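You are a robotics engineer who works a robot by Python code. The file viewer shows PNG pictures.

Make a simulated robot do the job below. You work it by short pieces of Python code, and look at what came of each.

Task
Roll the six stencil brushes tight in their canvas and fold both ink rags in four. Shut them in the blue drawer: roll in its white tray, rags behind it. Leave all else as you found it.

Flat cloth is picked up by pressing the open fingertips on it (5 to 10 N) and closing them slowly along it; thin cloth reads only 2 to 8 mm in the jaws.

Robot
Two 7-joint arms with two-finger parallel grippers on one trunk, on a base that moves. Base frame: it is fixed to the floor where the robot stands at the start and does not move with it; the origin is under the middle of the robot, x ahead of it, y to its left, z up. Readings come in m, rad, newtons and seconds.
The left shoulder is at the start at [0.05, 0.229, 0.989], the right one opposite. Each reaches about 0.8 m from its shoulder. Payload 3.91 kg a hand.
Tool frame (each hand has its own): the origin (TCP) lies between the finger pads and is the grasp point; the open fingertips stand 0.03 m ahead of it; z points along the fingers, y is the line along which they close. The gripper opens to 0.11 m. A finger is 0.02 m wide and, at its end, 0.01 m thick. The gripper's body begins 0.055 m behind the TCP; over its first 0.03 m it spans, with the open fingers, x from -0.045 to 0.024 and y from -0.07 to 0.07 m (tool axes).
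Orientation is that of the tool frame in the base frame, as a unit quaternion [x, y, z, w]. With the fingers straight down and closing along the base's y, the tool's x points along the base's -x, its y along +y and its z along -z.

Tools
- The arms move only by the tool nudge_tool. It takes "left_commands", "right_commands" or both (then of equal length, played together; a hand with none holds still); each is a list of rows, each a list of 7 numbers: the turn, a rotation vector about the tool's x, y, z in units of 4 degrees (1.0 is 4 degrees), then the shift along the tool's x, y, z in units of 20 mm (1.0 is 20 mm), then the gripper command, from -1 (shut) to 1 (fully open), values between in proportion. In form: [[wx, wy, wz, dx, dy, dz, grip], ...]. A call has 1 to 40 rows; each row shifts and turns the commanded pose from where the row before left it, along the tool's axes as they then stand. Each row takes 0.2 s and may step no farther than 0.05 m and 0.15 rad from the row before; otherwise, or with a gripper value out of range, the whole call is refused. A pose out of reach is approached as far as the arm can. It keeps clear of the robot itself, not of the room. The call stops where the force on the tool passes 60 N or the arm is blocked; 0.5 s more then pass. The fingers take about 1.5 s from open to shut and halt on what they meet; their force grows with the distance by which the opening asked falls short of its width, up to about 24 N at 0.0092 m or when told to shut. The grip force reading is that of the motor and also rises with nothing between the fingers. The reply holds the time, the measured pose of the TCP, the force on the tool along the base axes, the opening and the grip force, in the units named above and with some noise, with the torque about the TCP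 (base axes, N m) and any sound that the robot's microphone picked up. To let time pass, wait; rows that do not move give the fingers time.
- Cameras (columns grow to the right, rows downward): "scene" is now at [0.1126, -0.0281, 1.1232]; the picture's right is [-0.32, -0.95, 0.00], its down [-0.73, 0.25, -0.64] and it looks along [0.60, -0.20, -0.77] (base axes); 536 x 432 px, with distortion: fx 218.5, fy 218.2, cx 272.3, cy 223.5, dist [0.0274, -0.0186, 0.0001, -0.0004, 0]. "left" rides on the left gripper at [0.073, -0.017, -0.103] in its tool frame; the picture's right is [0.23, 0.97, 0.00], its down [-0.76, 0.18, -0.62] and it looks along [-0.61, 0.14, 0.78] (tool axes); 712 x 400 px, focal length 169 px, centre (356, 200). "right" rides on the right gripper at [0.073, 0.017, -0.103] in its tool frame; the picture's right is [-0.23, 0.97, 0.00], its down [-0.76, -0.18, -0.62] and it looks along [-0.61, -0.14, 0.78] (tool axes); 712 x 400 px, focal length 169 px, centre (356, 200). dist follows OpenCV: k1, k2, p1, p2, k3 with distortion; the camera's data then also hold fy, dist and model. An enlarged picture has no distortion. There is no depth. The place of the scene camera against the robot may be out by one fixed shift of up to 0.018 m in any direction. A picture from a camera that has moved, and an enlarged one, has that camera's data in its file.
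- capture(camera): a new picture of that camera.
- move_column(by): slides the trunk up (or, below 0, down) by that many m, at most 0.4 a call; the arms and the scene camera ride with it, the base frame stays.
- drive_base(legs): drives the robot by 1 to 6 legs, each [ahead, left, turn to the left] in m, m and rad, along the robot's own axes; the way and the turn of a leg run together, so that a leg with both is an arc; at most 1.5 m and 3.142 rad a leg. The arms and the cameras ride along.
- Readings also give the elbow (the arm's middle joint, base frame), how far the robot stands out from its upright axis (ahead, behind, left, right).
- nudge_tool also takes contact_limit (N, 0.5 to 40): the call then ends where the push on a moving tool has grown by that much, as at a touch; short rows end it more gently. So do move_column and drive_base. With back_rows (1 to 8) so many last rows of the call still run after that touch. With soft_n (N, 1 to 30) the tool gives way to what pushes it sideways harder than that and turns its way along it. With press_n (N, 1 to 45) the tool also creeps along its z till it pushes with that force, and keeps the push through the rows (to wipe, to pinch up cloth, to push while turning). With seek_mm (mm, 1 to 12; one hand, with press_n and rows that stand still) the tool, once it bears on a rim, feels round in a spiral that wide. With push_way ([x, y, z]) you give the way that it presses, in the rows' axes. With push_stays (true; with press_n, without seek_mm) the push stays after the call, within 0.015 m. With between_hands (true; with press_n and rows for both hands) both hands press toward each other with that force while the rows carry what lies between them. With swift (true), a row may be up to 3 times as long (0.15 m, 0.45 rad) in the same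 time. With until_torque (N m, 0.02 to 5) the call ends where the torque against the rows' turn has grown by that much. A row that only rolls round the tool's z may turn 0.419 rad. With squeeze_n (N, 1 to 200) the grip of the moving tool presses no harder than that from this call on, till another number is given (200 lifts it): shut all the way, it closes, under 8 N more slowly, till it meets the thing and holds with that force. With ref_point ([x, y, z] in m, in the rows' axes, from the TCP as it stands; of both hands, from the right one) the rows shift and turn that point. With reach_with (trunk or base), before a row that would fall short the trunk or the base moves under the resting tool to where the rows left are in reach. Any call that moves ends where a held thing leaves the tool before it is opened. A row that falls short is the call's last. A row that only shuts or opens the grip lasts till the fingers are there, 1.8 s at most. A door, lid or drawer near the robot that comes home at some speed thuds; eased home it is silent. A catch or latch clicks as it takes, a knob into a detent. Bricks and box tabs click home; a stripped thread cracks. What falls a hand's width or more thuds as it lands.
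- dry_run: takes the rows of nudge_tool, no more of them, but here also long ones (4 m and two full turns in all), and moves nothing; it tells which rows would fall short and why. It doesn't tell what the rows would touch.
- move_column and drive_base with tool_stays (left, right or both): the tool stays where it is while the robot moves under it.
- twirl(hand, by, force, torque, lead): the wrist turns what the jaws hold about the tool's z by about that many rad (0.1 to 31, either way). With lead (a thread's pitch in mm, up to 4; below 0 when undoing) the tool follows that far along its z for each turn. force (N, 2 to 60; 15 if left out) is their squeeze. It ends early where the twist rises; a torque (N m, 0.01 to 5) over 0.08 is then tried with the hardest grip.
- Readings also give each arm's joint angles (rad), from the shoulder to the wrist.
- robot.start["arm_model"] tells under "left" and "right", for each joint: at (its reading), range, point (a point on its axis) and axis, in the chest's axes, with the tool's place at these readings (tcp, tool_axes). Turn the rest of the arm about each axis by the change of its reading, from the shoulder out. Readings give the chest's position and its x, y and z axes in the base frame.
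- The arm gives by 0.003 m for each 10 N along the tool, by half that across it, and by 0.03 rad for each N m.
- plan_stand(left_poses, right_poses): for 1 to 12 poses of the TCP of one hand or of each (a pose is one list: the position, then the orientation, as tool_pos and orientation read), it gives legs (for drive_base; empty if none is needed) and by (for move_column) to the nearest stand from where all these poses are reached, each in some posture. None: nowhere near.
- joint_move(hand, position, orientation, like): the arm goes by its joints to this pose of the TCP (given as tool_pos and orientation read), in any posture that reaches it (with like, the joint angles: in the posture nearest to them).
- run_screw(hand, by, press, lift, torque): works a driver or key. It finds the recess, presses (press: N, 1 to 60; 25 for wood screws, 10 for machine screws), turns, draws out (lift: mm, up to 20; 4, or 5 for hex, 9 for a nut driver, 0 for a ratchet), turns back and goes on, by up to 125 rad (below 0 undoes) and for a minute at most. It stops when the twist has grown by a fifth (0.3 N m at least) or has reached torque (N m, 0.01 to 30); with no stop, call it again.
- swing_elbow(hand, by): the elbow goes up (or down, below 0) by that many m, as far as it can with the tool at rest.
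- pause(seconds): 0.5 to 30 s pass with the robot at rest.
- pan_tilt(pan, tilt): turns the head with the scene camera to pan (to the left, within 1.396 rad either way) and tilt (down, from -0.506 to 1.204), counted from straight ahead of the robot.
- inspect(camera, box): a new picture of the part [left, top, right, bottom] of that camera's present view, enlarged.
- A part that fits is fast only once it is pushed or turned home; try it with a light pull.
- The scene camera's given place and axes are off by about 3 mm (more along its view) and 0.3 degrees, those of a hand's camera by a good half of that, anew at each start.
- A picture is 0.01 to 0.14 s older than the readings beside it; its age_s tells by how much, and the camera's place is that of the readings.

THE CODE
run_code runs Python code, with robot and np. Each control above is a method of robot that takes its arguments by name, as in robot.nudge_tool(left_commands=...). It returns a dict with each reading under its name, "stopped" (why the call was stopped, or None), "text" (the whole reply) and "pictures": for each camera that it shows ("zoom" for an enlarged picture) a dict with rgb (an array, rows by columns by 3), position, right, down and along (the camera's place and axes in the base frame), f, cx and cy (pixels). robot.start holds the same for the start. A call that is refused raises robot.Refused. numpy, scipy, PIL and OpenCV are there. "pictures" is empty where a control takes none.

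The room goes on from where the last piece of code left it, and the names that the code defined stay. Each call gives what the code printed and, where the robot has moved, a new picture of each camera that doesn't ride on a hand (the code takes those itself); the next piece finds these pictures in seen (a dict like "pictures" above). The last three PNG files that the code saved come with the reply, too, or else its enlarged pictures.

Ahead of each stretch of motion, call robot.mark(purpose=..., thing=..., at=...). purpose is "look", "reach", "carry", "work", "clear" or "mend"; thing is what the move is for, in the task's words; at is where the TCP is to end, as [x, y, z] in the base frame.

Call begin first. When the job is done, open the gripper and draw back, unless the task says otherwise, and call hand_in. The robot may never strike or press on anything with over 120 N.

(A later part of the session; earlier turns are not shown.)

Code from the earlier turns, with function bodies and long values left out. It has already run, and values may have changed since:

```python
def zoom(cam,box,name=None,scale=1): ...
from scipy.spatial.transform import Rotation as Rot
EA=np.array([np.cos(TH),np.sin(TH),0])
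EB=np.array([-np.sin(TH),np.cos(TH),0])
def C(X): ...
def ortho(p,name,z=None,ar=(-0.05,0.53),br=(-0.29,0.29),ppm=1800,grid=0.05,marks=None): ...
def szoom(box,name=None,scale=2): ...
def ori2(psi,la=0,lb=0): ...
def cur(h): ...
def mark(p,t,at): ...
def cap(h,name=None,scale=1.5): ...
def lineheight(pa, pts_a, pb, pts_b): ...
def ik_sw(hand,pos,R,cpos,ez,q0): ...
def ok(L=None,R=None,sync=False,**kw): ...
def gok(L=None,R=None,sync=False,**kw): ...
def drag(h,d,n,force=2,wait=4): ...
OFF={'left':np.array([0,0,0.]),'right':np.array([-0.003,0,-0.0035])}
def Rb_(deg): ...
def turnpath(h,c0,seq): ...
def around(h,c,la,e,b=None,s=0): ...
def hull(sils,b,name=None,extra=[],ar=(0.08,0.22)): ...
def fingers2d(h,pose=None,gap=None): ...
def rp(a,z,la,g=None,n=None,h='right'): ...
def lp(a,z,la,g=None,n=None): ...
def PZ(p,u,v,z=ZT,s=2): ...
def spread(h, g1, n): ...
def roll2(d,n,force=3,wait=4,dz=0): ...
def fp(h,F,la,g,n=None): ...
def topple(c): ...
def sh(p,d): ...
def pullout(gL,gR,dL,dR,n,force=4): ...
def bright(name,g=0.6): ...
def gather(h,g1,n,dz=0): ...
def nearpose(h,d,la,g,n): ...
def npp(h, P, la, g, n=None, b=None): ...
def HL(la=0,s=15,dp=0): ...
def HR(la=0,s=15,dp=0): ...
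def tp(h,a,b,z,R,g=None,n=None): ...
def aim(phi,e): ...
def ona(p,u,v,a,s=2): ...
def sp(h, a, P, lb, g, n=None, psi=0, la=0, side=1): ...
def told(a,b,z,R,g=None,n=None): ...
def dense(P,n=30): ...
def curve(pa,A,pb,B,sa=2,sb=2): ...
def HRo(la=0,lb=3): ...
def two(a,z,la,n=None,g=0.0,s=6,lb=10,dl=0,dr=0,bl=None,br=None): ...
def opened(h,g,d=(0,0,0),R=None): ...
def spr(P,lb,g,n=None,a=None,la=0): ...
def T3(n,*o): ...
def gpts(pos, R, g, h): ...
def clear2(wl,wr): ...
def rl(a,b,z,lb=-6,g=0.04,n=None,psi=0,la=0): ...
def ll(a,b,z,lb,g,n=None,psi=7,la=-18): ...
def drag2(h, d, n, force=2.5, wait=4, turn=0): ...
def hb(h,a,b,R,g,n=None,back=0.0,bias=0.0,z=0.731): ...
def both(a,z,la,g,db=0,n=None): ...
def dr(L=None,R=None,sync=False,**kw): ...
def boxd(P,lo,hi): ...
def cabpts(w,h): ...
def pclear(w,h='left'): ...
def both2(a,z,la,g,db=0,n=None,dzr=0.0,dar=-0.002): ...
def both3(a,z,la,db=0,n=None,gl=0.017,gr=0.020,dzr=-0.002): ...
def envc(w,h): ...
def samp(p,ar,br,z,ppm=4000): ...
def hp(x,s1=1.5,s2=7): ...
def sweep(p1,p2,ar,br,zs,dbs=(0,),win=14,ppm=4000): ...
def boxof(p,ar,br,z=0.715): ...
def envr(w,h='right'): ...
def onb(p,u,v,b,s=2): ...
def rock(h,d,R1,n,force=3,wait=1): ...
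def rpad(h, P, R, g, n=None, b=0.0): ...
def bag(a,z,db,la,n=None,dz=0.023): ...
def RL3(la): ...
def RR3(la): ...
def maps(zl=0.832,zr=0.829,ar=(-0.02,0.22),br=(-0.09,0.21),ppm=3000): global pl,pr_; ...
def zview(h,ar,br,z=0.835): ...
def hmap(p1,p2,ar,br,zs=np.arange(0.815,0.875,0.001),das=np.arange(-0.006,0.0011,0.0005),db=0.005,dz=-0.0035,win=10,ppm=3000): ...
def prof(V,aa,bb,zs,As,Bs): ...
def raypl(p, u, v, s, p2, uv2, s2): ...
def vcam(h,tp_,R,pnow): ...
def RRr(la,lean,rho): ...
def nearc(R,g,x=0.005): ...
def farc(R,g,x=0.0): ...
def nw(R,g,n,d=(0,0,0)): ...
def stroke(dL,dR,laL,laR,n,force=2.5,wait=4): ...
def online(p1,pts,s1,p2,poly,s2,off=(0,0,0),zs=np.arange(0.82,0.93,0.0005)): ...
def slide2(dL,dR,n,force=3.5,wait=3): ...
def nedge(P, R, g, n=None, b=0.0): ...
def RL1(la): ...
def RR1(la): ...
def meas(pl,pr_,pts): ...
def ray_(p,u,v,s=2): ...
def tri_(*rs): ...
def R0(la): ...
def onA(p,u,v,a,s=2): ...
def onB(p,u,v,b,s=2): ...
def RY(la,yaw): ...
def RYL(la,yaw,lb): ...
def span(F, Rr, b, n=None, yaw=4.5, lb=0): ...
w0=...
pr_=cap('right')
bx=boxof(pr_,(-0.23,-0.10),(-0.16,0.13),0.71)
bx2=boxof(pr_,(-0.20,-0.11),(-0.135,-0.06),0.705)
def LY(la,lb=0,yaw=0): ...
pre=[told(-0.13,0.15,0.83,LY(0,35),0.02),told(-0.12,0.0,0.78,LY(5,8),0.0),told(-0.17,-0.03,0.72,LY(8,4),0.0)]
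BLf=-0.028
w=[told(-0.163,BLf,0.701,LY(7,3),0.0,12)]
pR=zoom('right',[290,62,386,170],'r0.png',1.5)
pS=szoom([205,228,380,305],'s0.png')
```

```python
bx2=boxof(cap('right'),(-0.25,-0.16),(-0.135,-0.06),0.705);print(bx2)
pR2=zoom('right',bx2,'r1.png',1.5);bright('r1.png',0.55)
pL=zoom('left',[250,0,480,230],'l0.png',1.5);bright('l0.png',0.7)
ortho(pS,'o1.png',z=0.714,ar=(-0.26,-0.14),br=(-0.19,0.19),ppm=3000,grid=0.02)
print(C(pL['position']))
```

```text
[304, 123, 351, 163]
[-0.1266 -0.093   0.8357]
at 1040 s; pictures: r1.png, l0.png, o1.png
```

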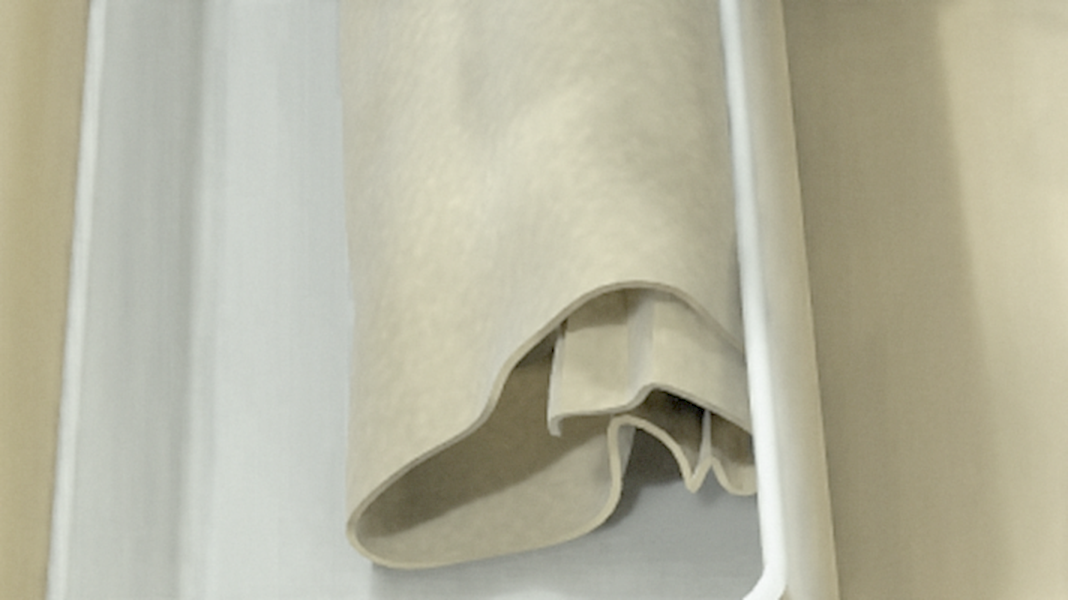

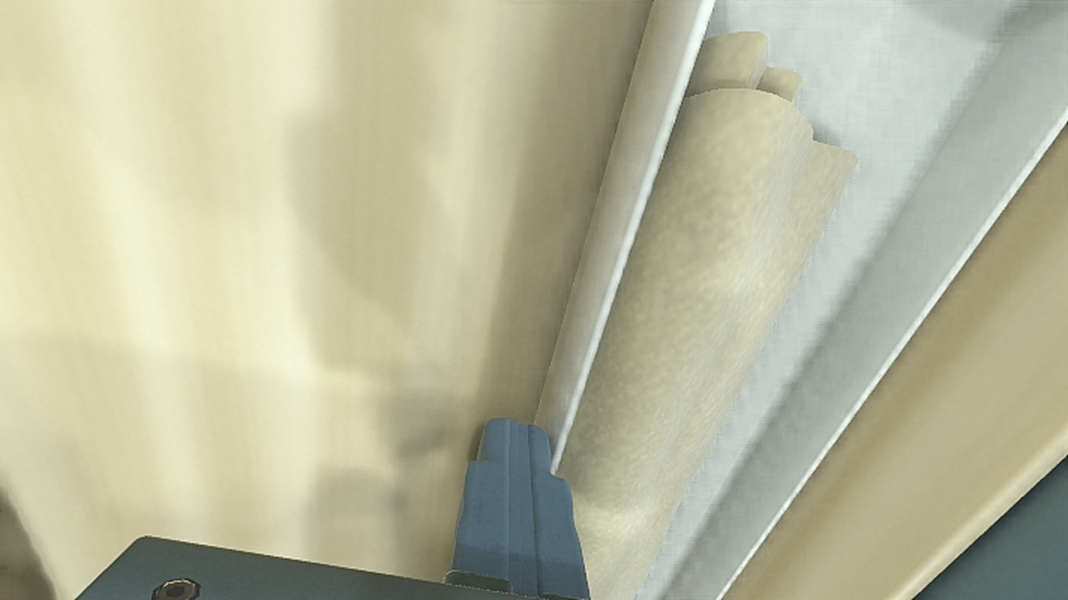

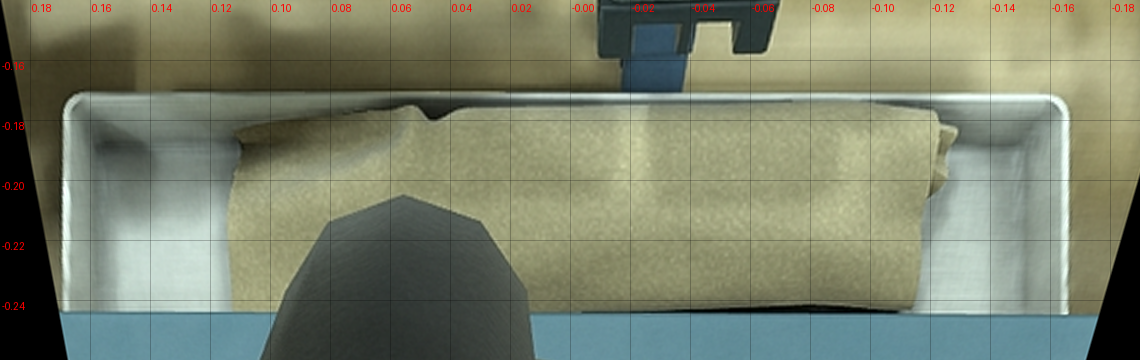

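```python
pS2=szoom([322,250,366,290],'s1.png',2)
print('tray corner check', onB(pR,565,560,-0.158,1.5))
for nm,uv,b in [('peak',(630,283),-0.113),('rear slope',(700,312),-0.113),('at rim',(745,352),-0.113),('front slope',(560,320),-0.113),('',(510,365),-0.113),('valley',(483,420),-0.113),('shelf',(410,468),-0.112),('front',(350,525),-0.112),('bottom',(400,567),-0.111),('bot2',(590,528),-0.112),('hump',(630,418),-0.114),('inner hem',(553,425),-0.118),('inner crest',(655,387),-0.12),('inner rear',(750,430),-0.119)]:
    print(nm,onB(pR2,*uv,b,1.5))
o=ortho(pL,'o2.png',z=0.72,ar=(-0.25,-0.155),br=(-0.135,-0.02),ppm=7000,grid=0.01)
```

```text
tray corner check [-0.1742 -0.158   0.7084]
peak [-0.1866 -0.113   0.7174]
rear slope [-0.1799 -0.113   0.7101]
at rim [-0.1765 -0.113   0.7017]
front slope [-0.1969 -0.113   0.7142]
 [-0.2055 -0.113   0.7089]
valley [-0.2124 -0.113   0.7007]
shelf [-0.2252 -0.112   0.6942]
front [-0.2373 -0.112   0.6863]
bottom [-0.2349 -0.111   0.6748]
bot2 [-0.2067 -0.112   0.675 ]
hump [-0.1939 -0.114   0.696 ]
inner hem [-0.2024 -0.118   0.7021]
inner crest [-0.1874 -0.12    0.7066]
inner rear [-0.1784 -0.119   0.6942]
at 1040 s; pictures: s1.png, o2.png
```

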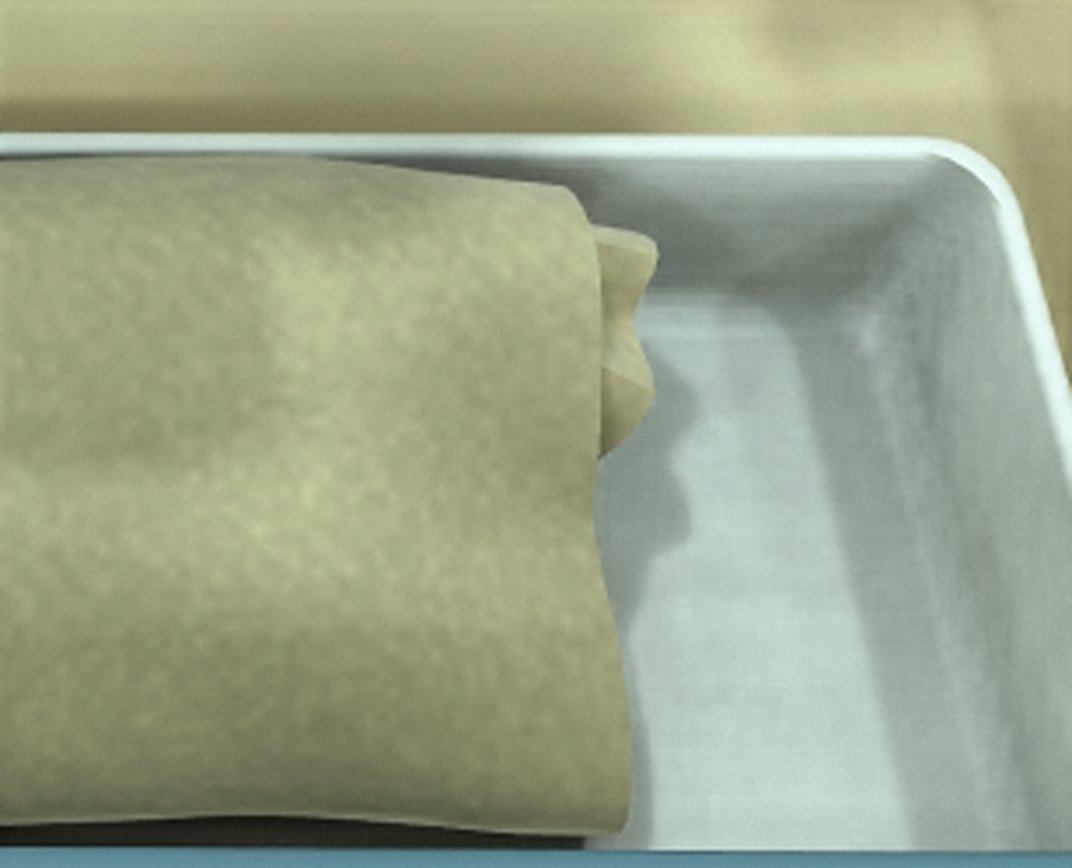

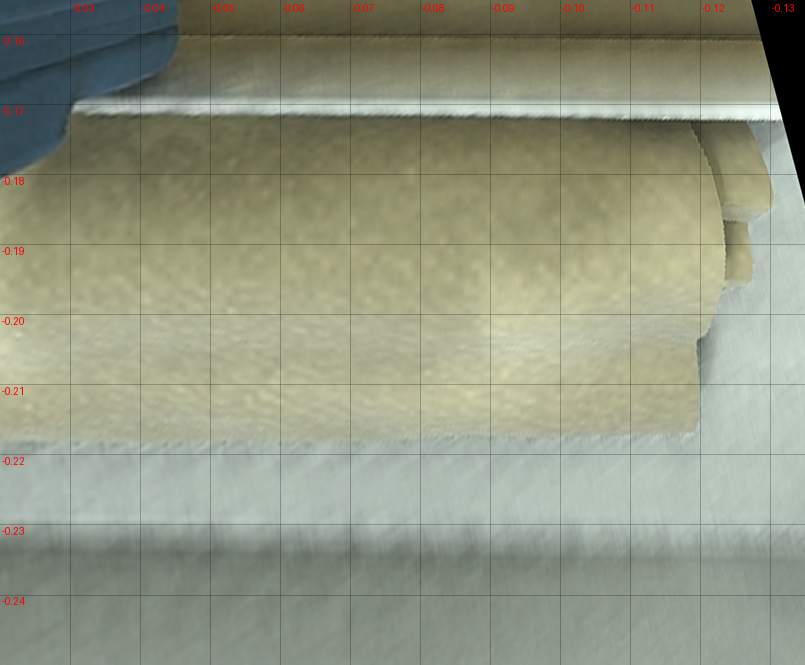

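```python
BC=-0.110
RC_=LY(2,-6)
w=[told(-0.153,BLf-0.002,0.712,LY(7,3),0.004,2),told(-0.156,-0.045,0.745,LY(5,0),0.02,4),told(-0.184,BC+0.003,0.752,RC_,0.036,6),told(-0.186,BC,0.727,RC_,0.036,4)]
print([envr(x,'left') for x in w])
mark('reach','hem of the canvas',w[-1][0])
r=gok(L=w,sm=1.3)
pR2=zoom('right',[300,112,356,165],'r1.png',1.5);bright('r1.png',0.6)
pL=zoom('left',[280,110,440,230],'l0.png',1.5);bright('l0.png',0.7)
pS2=szoom([318,246,366,290],'s1.png',1.5)
```

```text
[[0.064, 0.059, 0.102, 0.185, 0.146, 0.069], [0.072, 0.077, 0.109, 0.21, 0.14, 0.078], [0.05, 0.045, 0.085, 0.282, 0.086, 0.111], [0.029, 0.04, 0.063, 0.28, 0.064, 0.112]]
rows 18 t=1044.2 stop None
  l tip [-0.1865 -0.1099  0.7272] err [-0.4 -0.   0.2] 0.3deg F [ 0.2 -0.6  0.1] gap 0.0359 gf 0.0 q [ 1.36 -0.27 -1.58  1.35 -1.74  1.68  0.05]
   ["left joints allow a turn about the tool's z of: [2.967, -2.967]"]
at 1044 s; pictures: scene, r1.png, l0.png, s1.png
```

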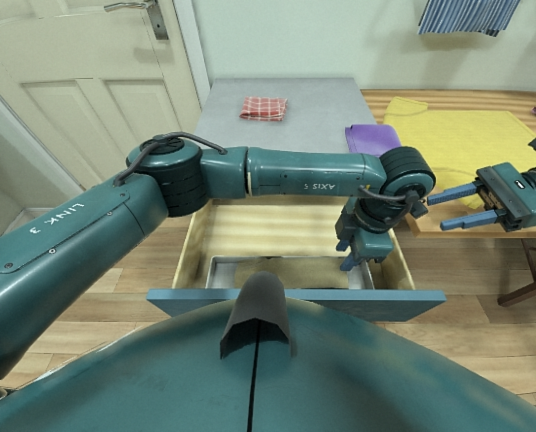

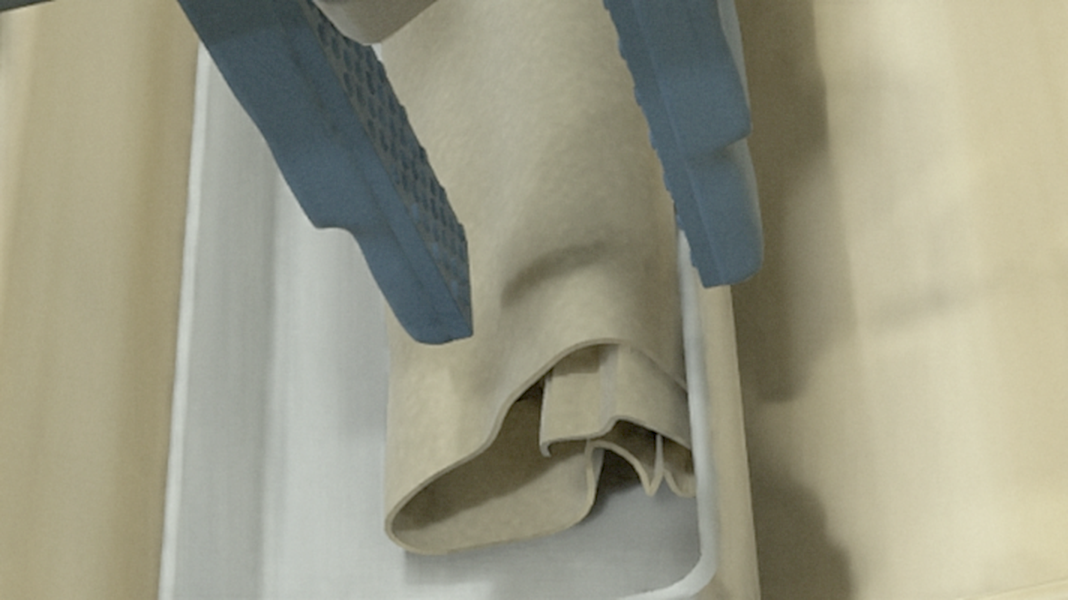

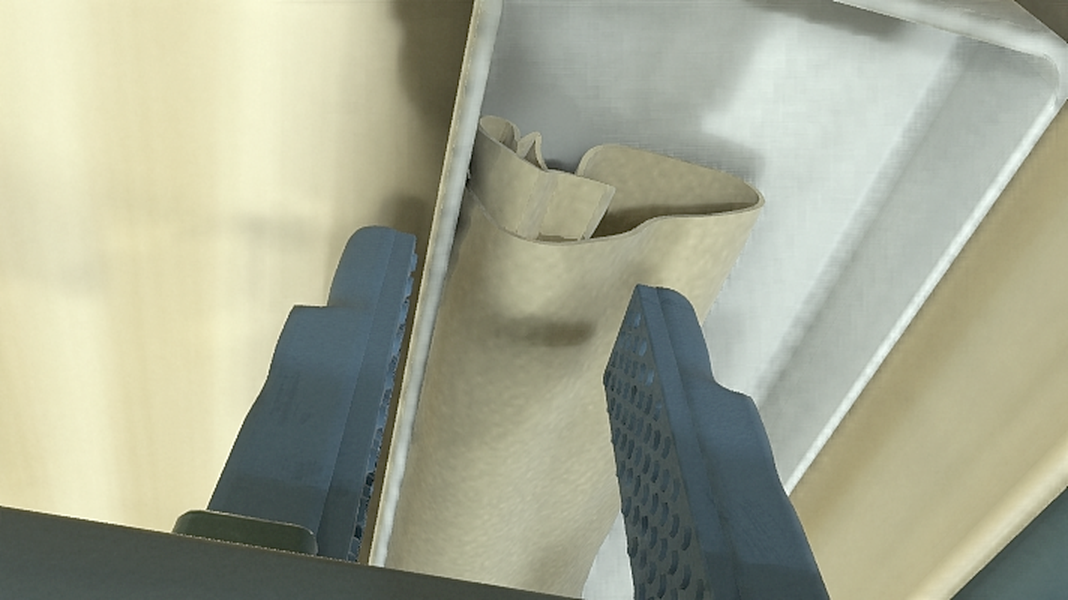

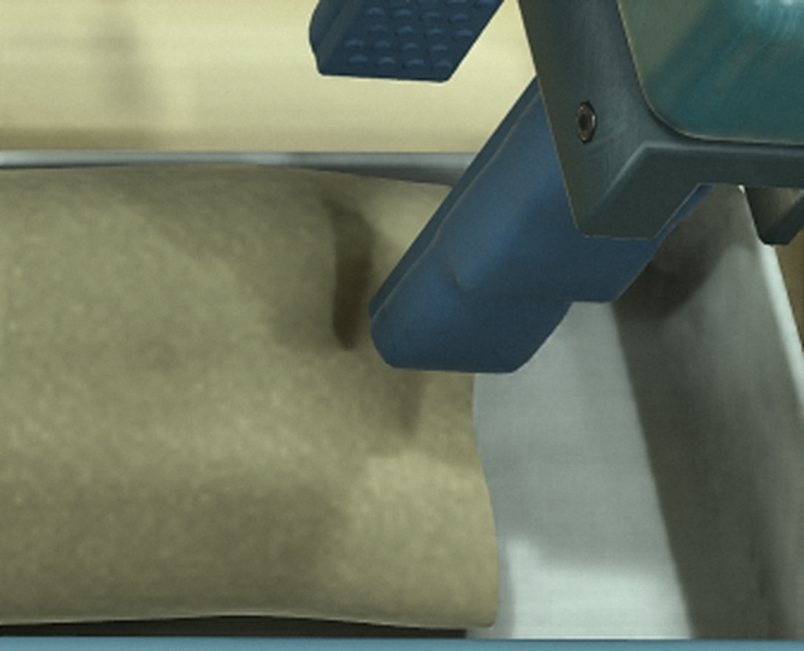

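```python
p,Rm=cur('left');T=p+0.03*Rm[:,2];y=Rm[:,1]*np.sign(Rm[:,1]@EA);x=Rm[:,0]*np.sign(Rm[:,0]@-EB)
Fc=T-y*0.018+x*0.009;Rc=T+y*0.018+x*0.009
print('told corners',C(Fc),C(Rc),'cam',C(pL['position']))
tf=tri_(ray_(pR2,472,335,1.5),ray_(pL,638,285,1.5));tr=tri_(ray_(pR2,705,286,1.5),ray_(pL,415,236,1.5));print(tf,tr)
for nm,a_,b_ in [('peak',(603,341),(545,242)),('valley',(492,440),(655,219)),('front',(388,525),(764,203)),('inner hem',(548,456),(613,188)),('crest',(617,418),(548,170)),('zig',(651,493),(536,133))]:
    print(nm,tri_(ray_(pR2,*a_,1.5),ray_(pL,*b_,1.5)))
# two left views of the ridge's edge
o0=np.array([-0.1266,-0.093,0.8357])
for a0,b0 in [(-0.180,-0.1218),(-0.186,-0.1232),(-0.19,-0.1235),(-0.195,-0.1233)]:
    d0=np.array([a0,b0,0.72])-o0;d0/=np.linalg.norm(d0)
    best=min([(tri_((o0,d0),ray_(pL,u,v,1.5))[1][0],tri_((o0,d0),ray_(pL,u,v,1.5))[0].tolist(),u) for u,v in [(490,220),(500,229),(512,235),(525,239),(545,242),(560,243),(580,242),(600,240),(620,236)]]);print(best)
```

```text
told corners [-0.2045 -0.1189  0.7269] [-0.1685 -0.1189  0.7255] cam [-0.165  -0.1962  0.8509]
(array([-0.2027, -0.1253,  0.736 ]), [0.0009, 0.0009]) (array([-0.1664, -0.1235,  0.732 ]), [0.001, 0.001])
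peak (array([-0.1861, -0.1242,  0.7271]), [0.0025, 0.0025])
valley (array([-0.2081, -0.1262,  0.7146]), [0.0011, 0.0011])
front (array([-0.231 , -0.1285,  0.7037]), [0.001, 0.001])
inner hem (array([-0.2002, -0.1278,  0.7098]), [0.001, 0.001])
crest (array([-0.1857, -0.1332,  0.7198]), [0.0015, 0.0015])
zig (array([-0.1863, -0.1289,  0.6967]), [0.0008, 0.0008])
(0.0003, [-0.18, -0.122, 0.7194], 490)
(0.0003, [-0.1838, -0.1224, 0.7236], 512)
(0.0006, [-0.1889, -0.1225, 0.7231], 545)
(0.0005, [-0.1924, -0.1225, 0.7235], 560)
at 1044 s; pictures: none, as the robot has not moved
```

```python
for z in (0.710,0.713,0.716,0.719):
    a_old=o0[0]+(-0.1722-o0[0])*(o0[2]-z)/(o0[2]-0.72)
    print(z,round(a_old,4),PZ(pL,447,245,z,1.5).round(4),PZ(pL,468,150,z,1.5).round(4))
```

```text
0.71 -0.1761 [-0.1739 -0.1099  0.71  ] [-0.1743 -0.1293  0.71  ]
0.713 -0.175 [-0.1738 -0.1118  0.713 ] [-0.1741 -0.1307  0.713 ]
0.716 -0.1738 [-0.1736 -0.1136  0.716 ] [-0.1739 -0.1322  0.716 ]
0.719 -0.1726 [-0.1734 -0.1155  0.719 ] [-0.1737 -0.1336  0.719 ]
at 1044 s; pictures: none, as the robot has not moved
```

```python
def spanL(F,Rr,b,n=None,lb=0,yaw=0):
    d=np.array(Rr)-np.array(F);g=float(np.hypot(*d));la=float(np.degrees(np.arctan2(-d[1],d[0])))
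    m=(np.array(F)+np.array(Rr))/2
    return told(m[0],b,m[1],LY(la,lb,yaw),g,n)
BC=-0.1145
w=[spanL((-0.207,0.7145),(-0.172,0.7188),BC,5,-11),spanL((-0.195,0.7152),(-0.177,0.7184),BC,6,-11)]
print([envr(x,'left') for x in w])
mark('work','hem of the canvas',w[-1][0])
r=gok(L=w,sm=1.0)
pR2=zoom('right',[300,112,356,165],'r1.png',1.5);bright('r1.png',0.6)
pL=zoom('left',[300,110,420,200],'l0.png',1.5);bright('l0.png',0.7)
```

```text
[[0.006, 0.014, 0.043, 0.291, 0.045, 0.13], [0.005, 0.01, 0.042, 0.291, 0.047, 0.131]]
rows 12 t=1046.8 stop None
  l tip [-0.1863 -0.1146  0.7163] err [-0.3 -0.1 -0.5] 0.2deg F [ 0.  -0.9  0.1] gap 0.0199 gf 0.2 q [ 1.4  -0.36 -1.7   1.37 -1.86  1.7   0.19]
   ["left joints allow a turn about the tool's z of: [3.142, -2.967]"]
at 1047 s; pictures: scene, r1.png, l0.png
```

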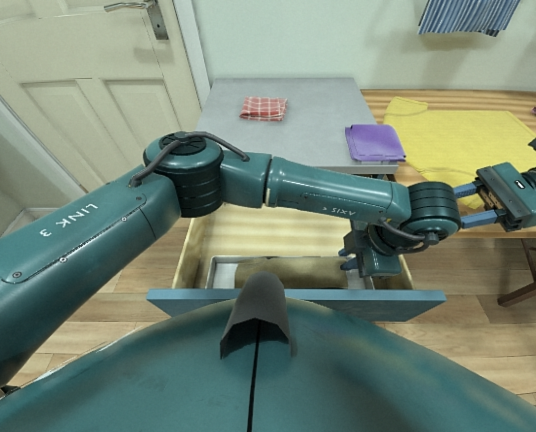

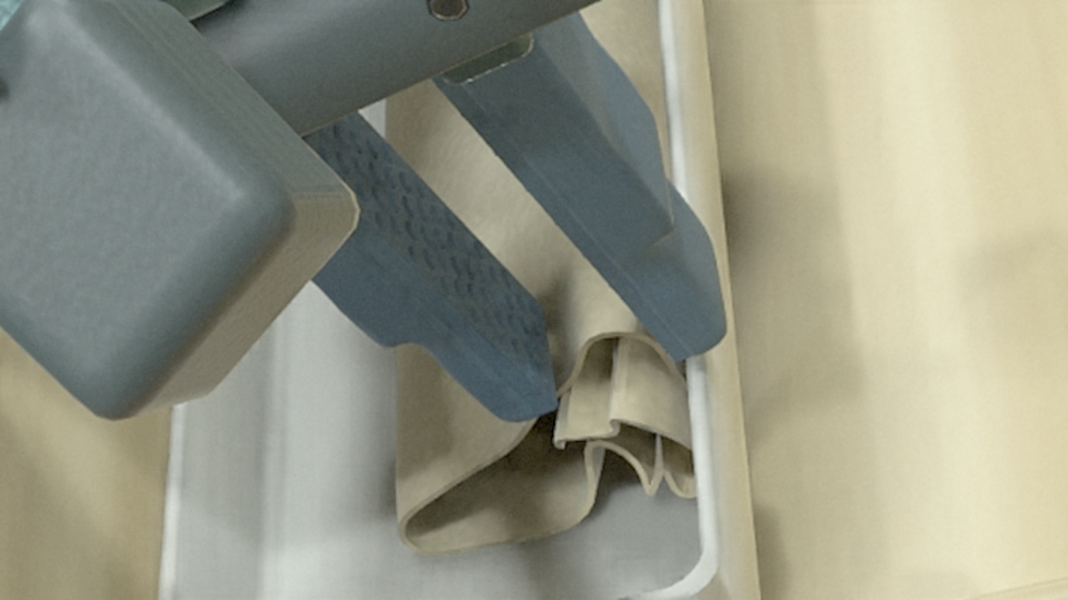

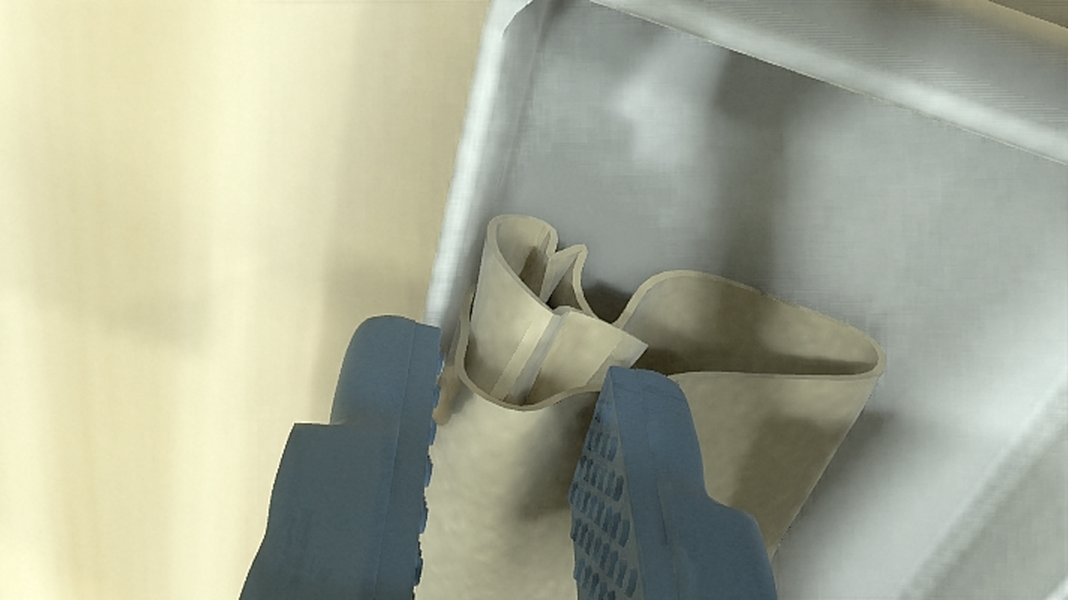

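```python
w=[spanL((-0.1905,0.7175),(-0.1805,0.7190),BC,5,-11),told(-0.1855,BC,0.7190,LY(-7,-11),0.0,4),told(-0.1855,BC,0.7190,LY(-7,-11),0.0,2)]
print([envr(x,'left') for x in w])
r=gok(L=w,sm=1.0)
w=[told(-0.184,BC,0.729,LY(-3,-10),0.0,5)]
r=gok(L=w,sm=1.0)
pR2=zoom('right',[300,108,360,165],'r1.png',1.5);bright('r1.png',0.6)
pL=zoom('left',[300,110,420,200],'l0.png',1.5);bright('l0.png',0.7)
```

```text
[[0.008, 0.014, 0.044, 0.291, 0.047, 0.128], [0.01, 0.017, 0.046, 0.291, 0.046, 0.126], [0.01, 0.017, 0.046, 0.291, 0.046, 0.126]]
rows 12 t=1049.4 stop None
  l tip [-0.1853 -0.1146  0.7195] err [ 0.1 -0.2  0.5] 0.2deg F [-0.1 -1.  -0.3] gap 0.0021 gf 24.0 q [ 1.39 -0.36 -1.67  1.34 -1.82  1.7   0.14]
   ["left joints allow a turn about the tool's z of: [3.142, -2.967]"]
rows 6 t=1050.9 stop None
  l tip [-0.184  -0.1146  0.7284] err [-0.  -0.1 -0.6] 0.1deg F [ 0.  -0.5 -0.5] gap 0.0021 gf 23.3 q [ 1.39 -0.34 -1.63  1.32 -1.77  1.71  0.09]
   ["left joints allow a turn about the tool's z of: [2.967, -2.967]"]
at 1051 s; pictures: scene, r1.png, l0.png
```

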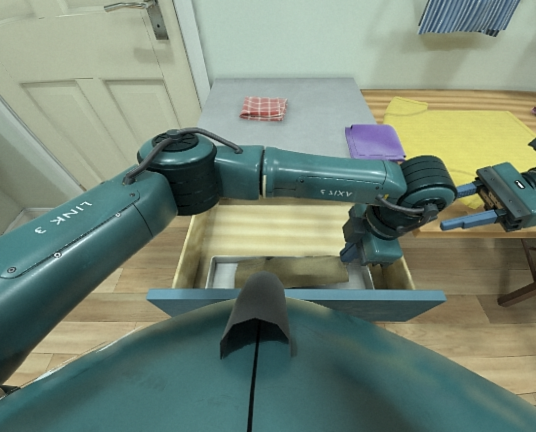

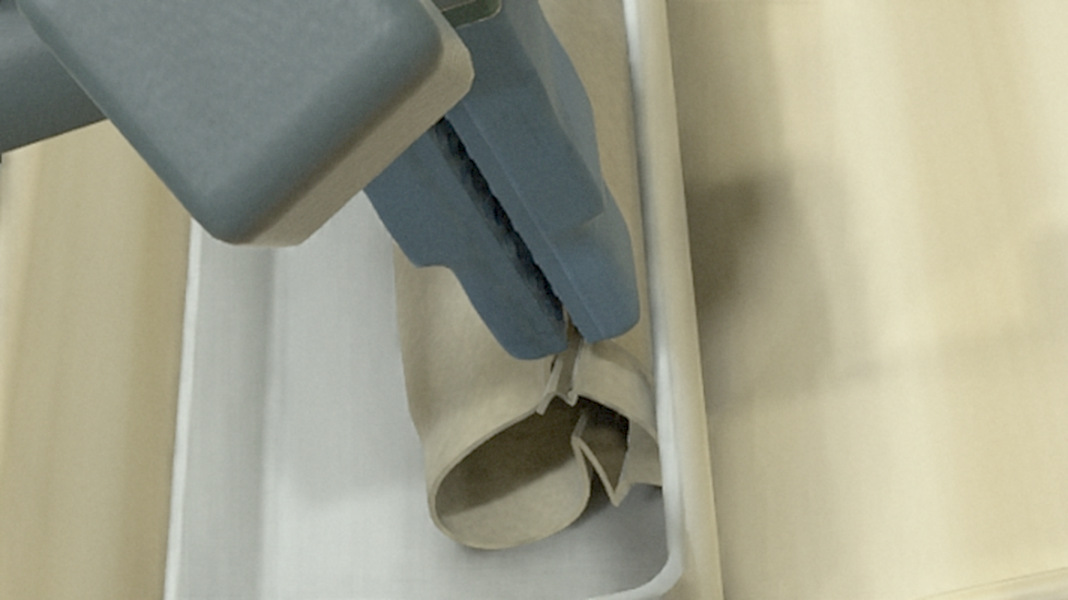

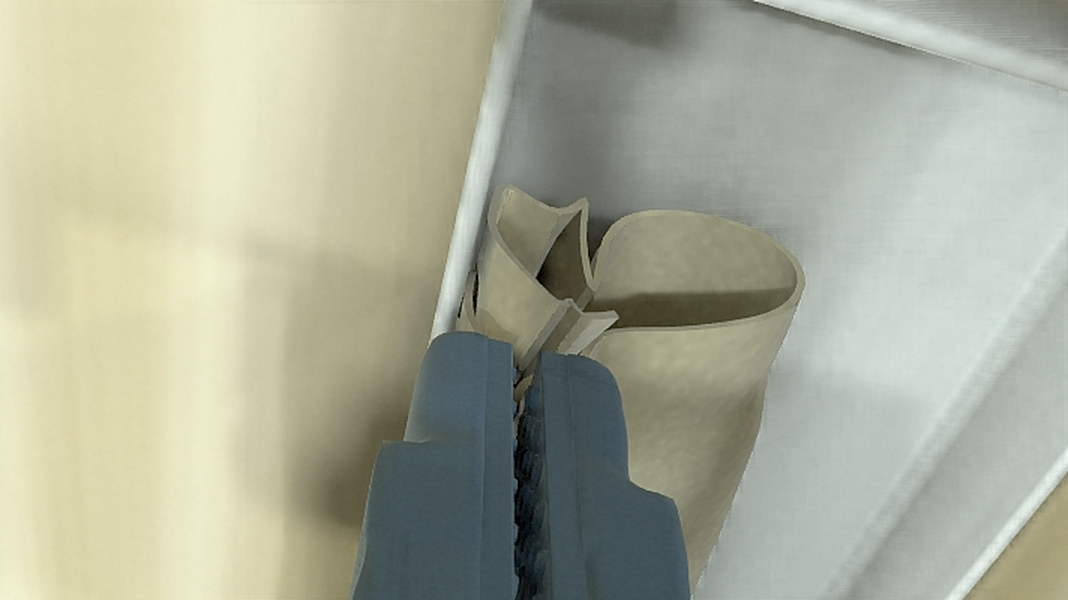

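```python
w=[told(-0.195,BC,0.736,LY(3,-9),0.0,4),told(-0.214,BC,0.735,LY(10,-8),0.0,6)]
print([envr(x,'left') for x in w])
r=gok(L=w,sm=1.2)
pR2=zoom('right',[290,95,362,168],'r1.png',1.5);bright('r1.png',0.6)
pL=zoom('left',[270,100,430,230],'l0.png',1.5);bright('l0.png',0.7)
pS=szoom([205,228,380,305],'s0.png')
```

```text
[[0.031, 0.048, 0.066, 0.291, 0.06, 0.12], [0.035, 0.033, 0.061, 0.288, 0.057, 0.125]]
rows 12 t=1053.8 stop None
  l tip [-0.2139 -0.1143  0.7351] err [0.2 0.3 0.1] 0.3deg F [ 0.1 -0.6 -0.2] gap 0.0021 gf 24.3 q [ 1.34 -0.31 -1.55  1.3  -1.63  1.73  0.03]
   ["left joints allow a turn about the tool's z of: [2.967, -2.967]"]
at 1054 s; pictures: scene, r1.png, l0.png, s0.png
```

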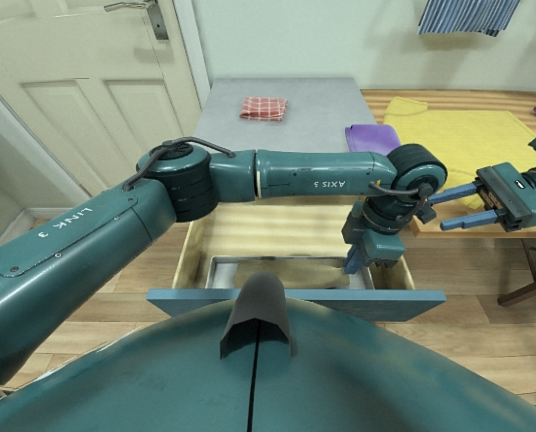

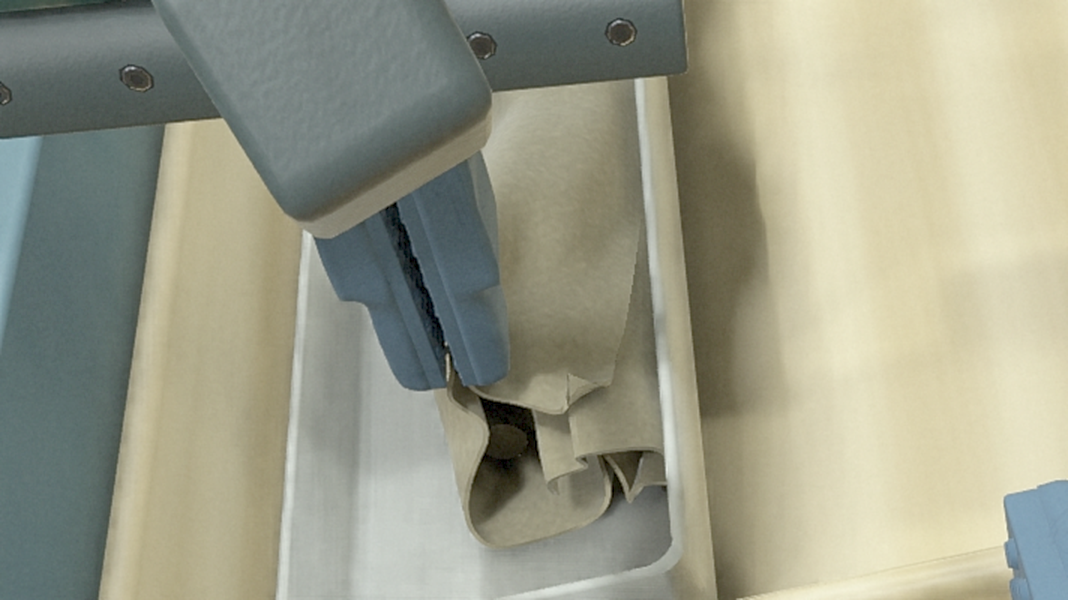

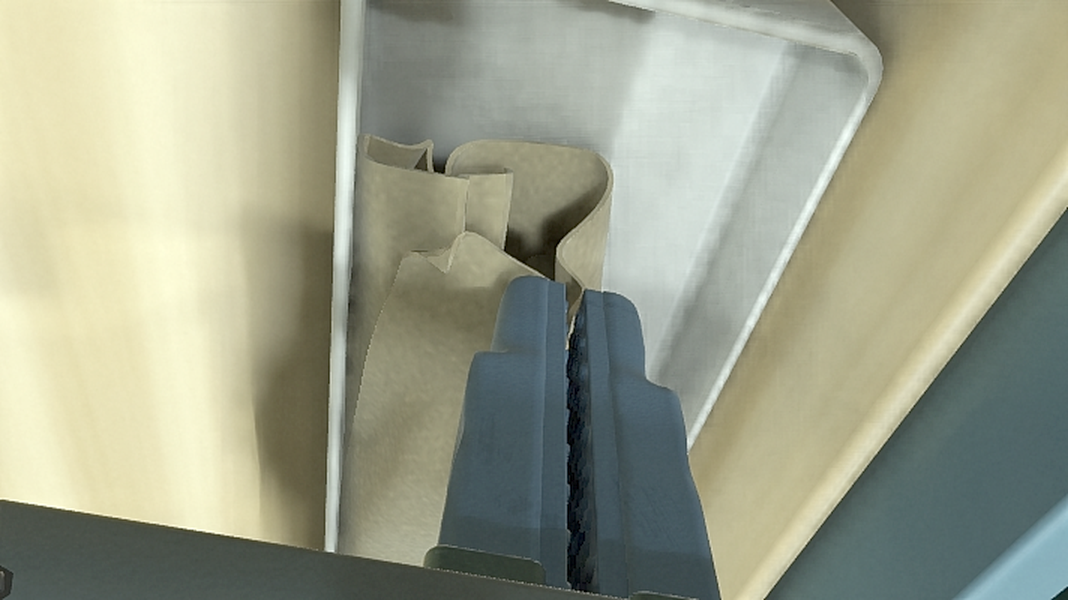

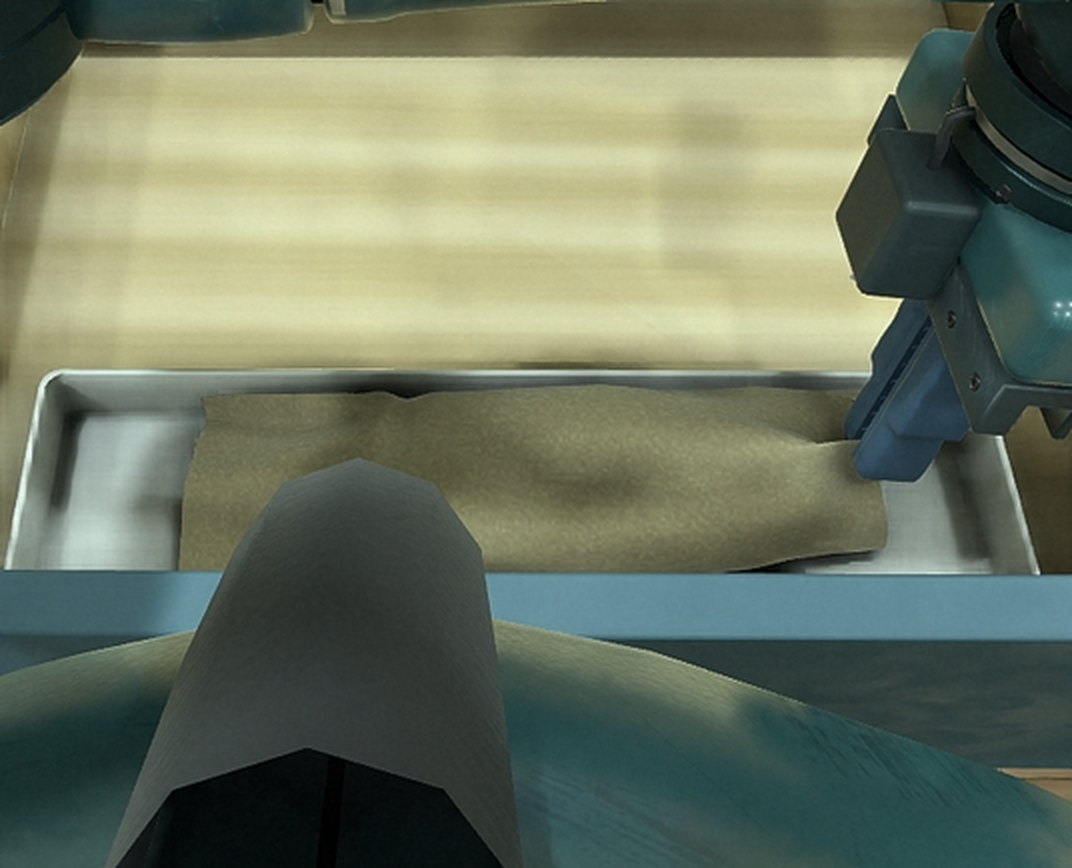

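```python
w=[told(-0.197,BC-0.001,0.743,LY(4,-8),0.0,4),told(-0.168,BC-0.003,0.741,LY(-6,-8),0.0,8)]
print([envr(x,'left') for x in w])
r=gok(L=w,sm=1.2)
pR2=zoom('right',[300,90,375,168],'r1.png',1.5);bright('r1.png',0.6)
pL=zoom('left',[290,100,450,230],'l0.png',1.5);bright('l0.png',0.7)
pS=szoom([205,228,380,305],'s0.png')
```

```text
[[0.039, 0.05, 0.071, 0.291, 0.068, 0.12], [0.036, 0.045, 0.067, 0.293, 0.07, 0.107]]
rows 14 t=1056.9 stop None
  l tip [-0.1682 -0.1178  0.7412] err [-0.1 -0.3  0.3] 0.2deg F [-0.2 -0.2 -0.2] gap 0.0021 gf 24.5 q [ 1.42 -0.32 -1.61  1.33 -1.8   1.7   0.09]
   ["left joints allow a turn about the tool's z of: [2.967, -2.967]"]
at 1057 s; pictures: scene, r1.png, l0.png, s0.png
```

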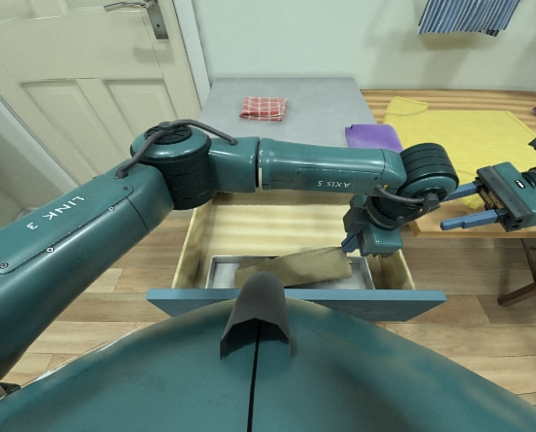

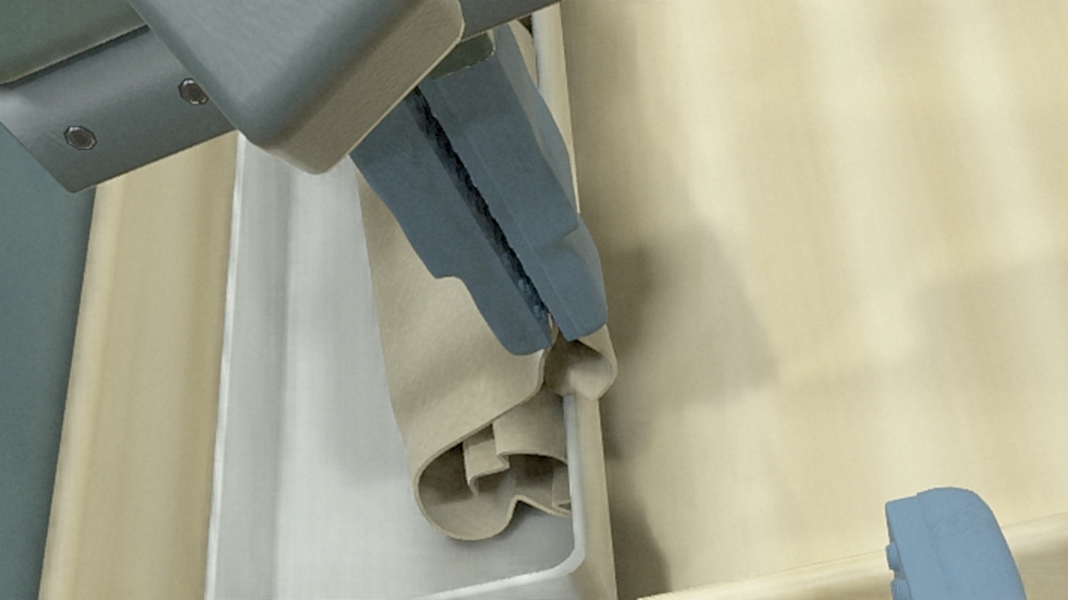

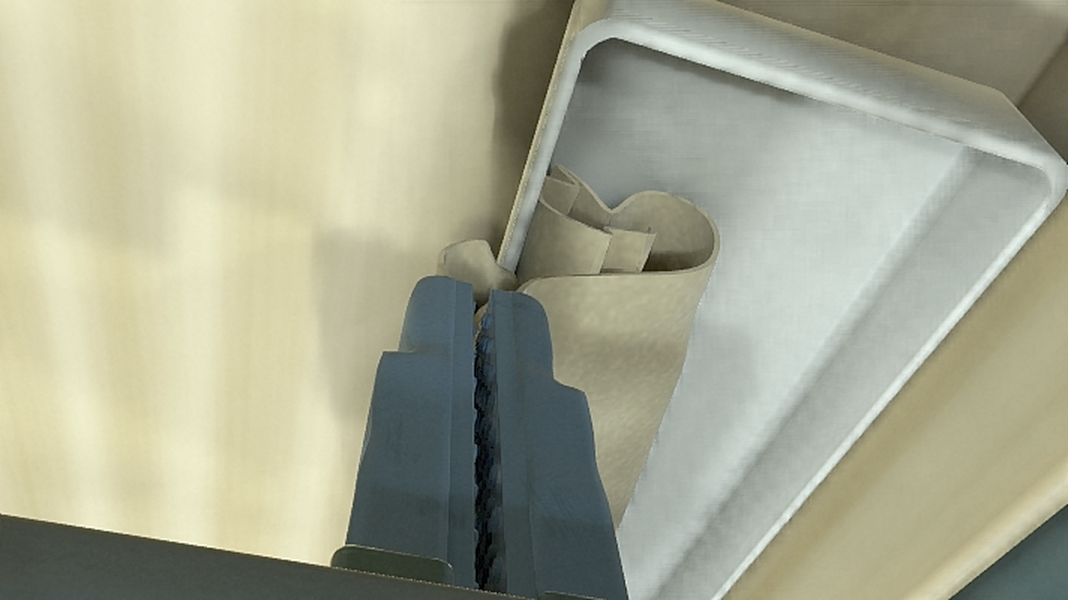

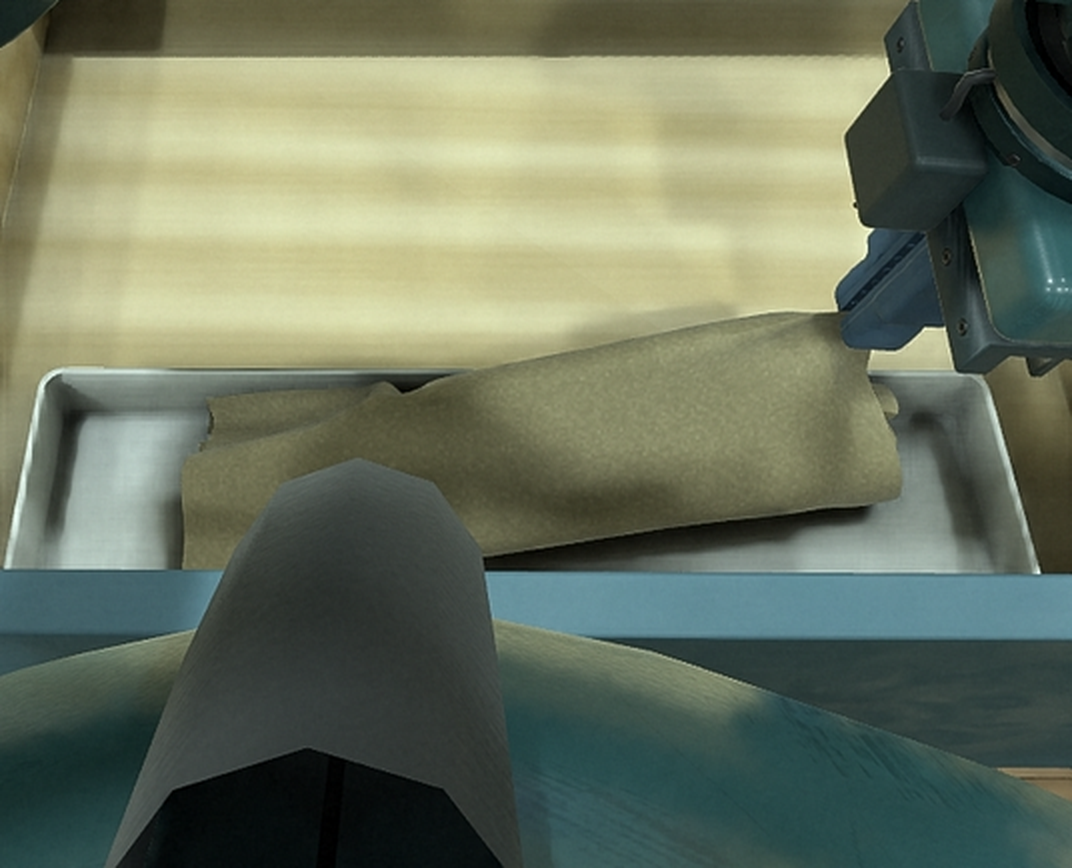

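```python
w=[told(-0.144,BC-0.006,0.736,LY(-12,-8),0.0,8)]
print([envr(x,'left') for x in w])
r=gok(L=w,sm=1.2)
pR2=zoom('right',[305,90,385,168],'r1.png',1.5);bright('r1.png',0.6)
pL=zoom('left',[310,100,470,230],'l0.png',1.5);bright('l0.png',0.7)
pS=szoom([205,228,380,305],'s0.png')
```

```text
[[0.046, 0.043, 0.057, 0.294, 0.062, 0.092]]
rows 10 t=1059.2 stop None
  l tip [-0.1434 -0.121   0.7361] err [ 0.6 -0.6  0. ] 0.2deg F [-0.4 -0.3 -0.1] gap 0.0021 gf 23.9 q [ 1.44 -0.34 -1.65  1.3  -1.88  1.66  0.09]
   ["left joints allow a turn about the tool's z of: [3.142, -3.142]"]
at 1059 s; pictures: scene, r1.png, l0.png, s0.png
```

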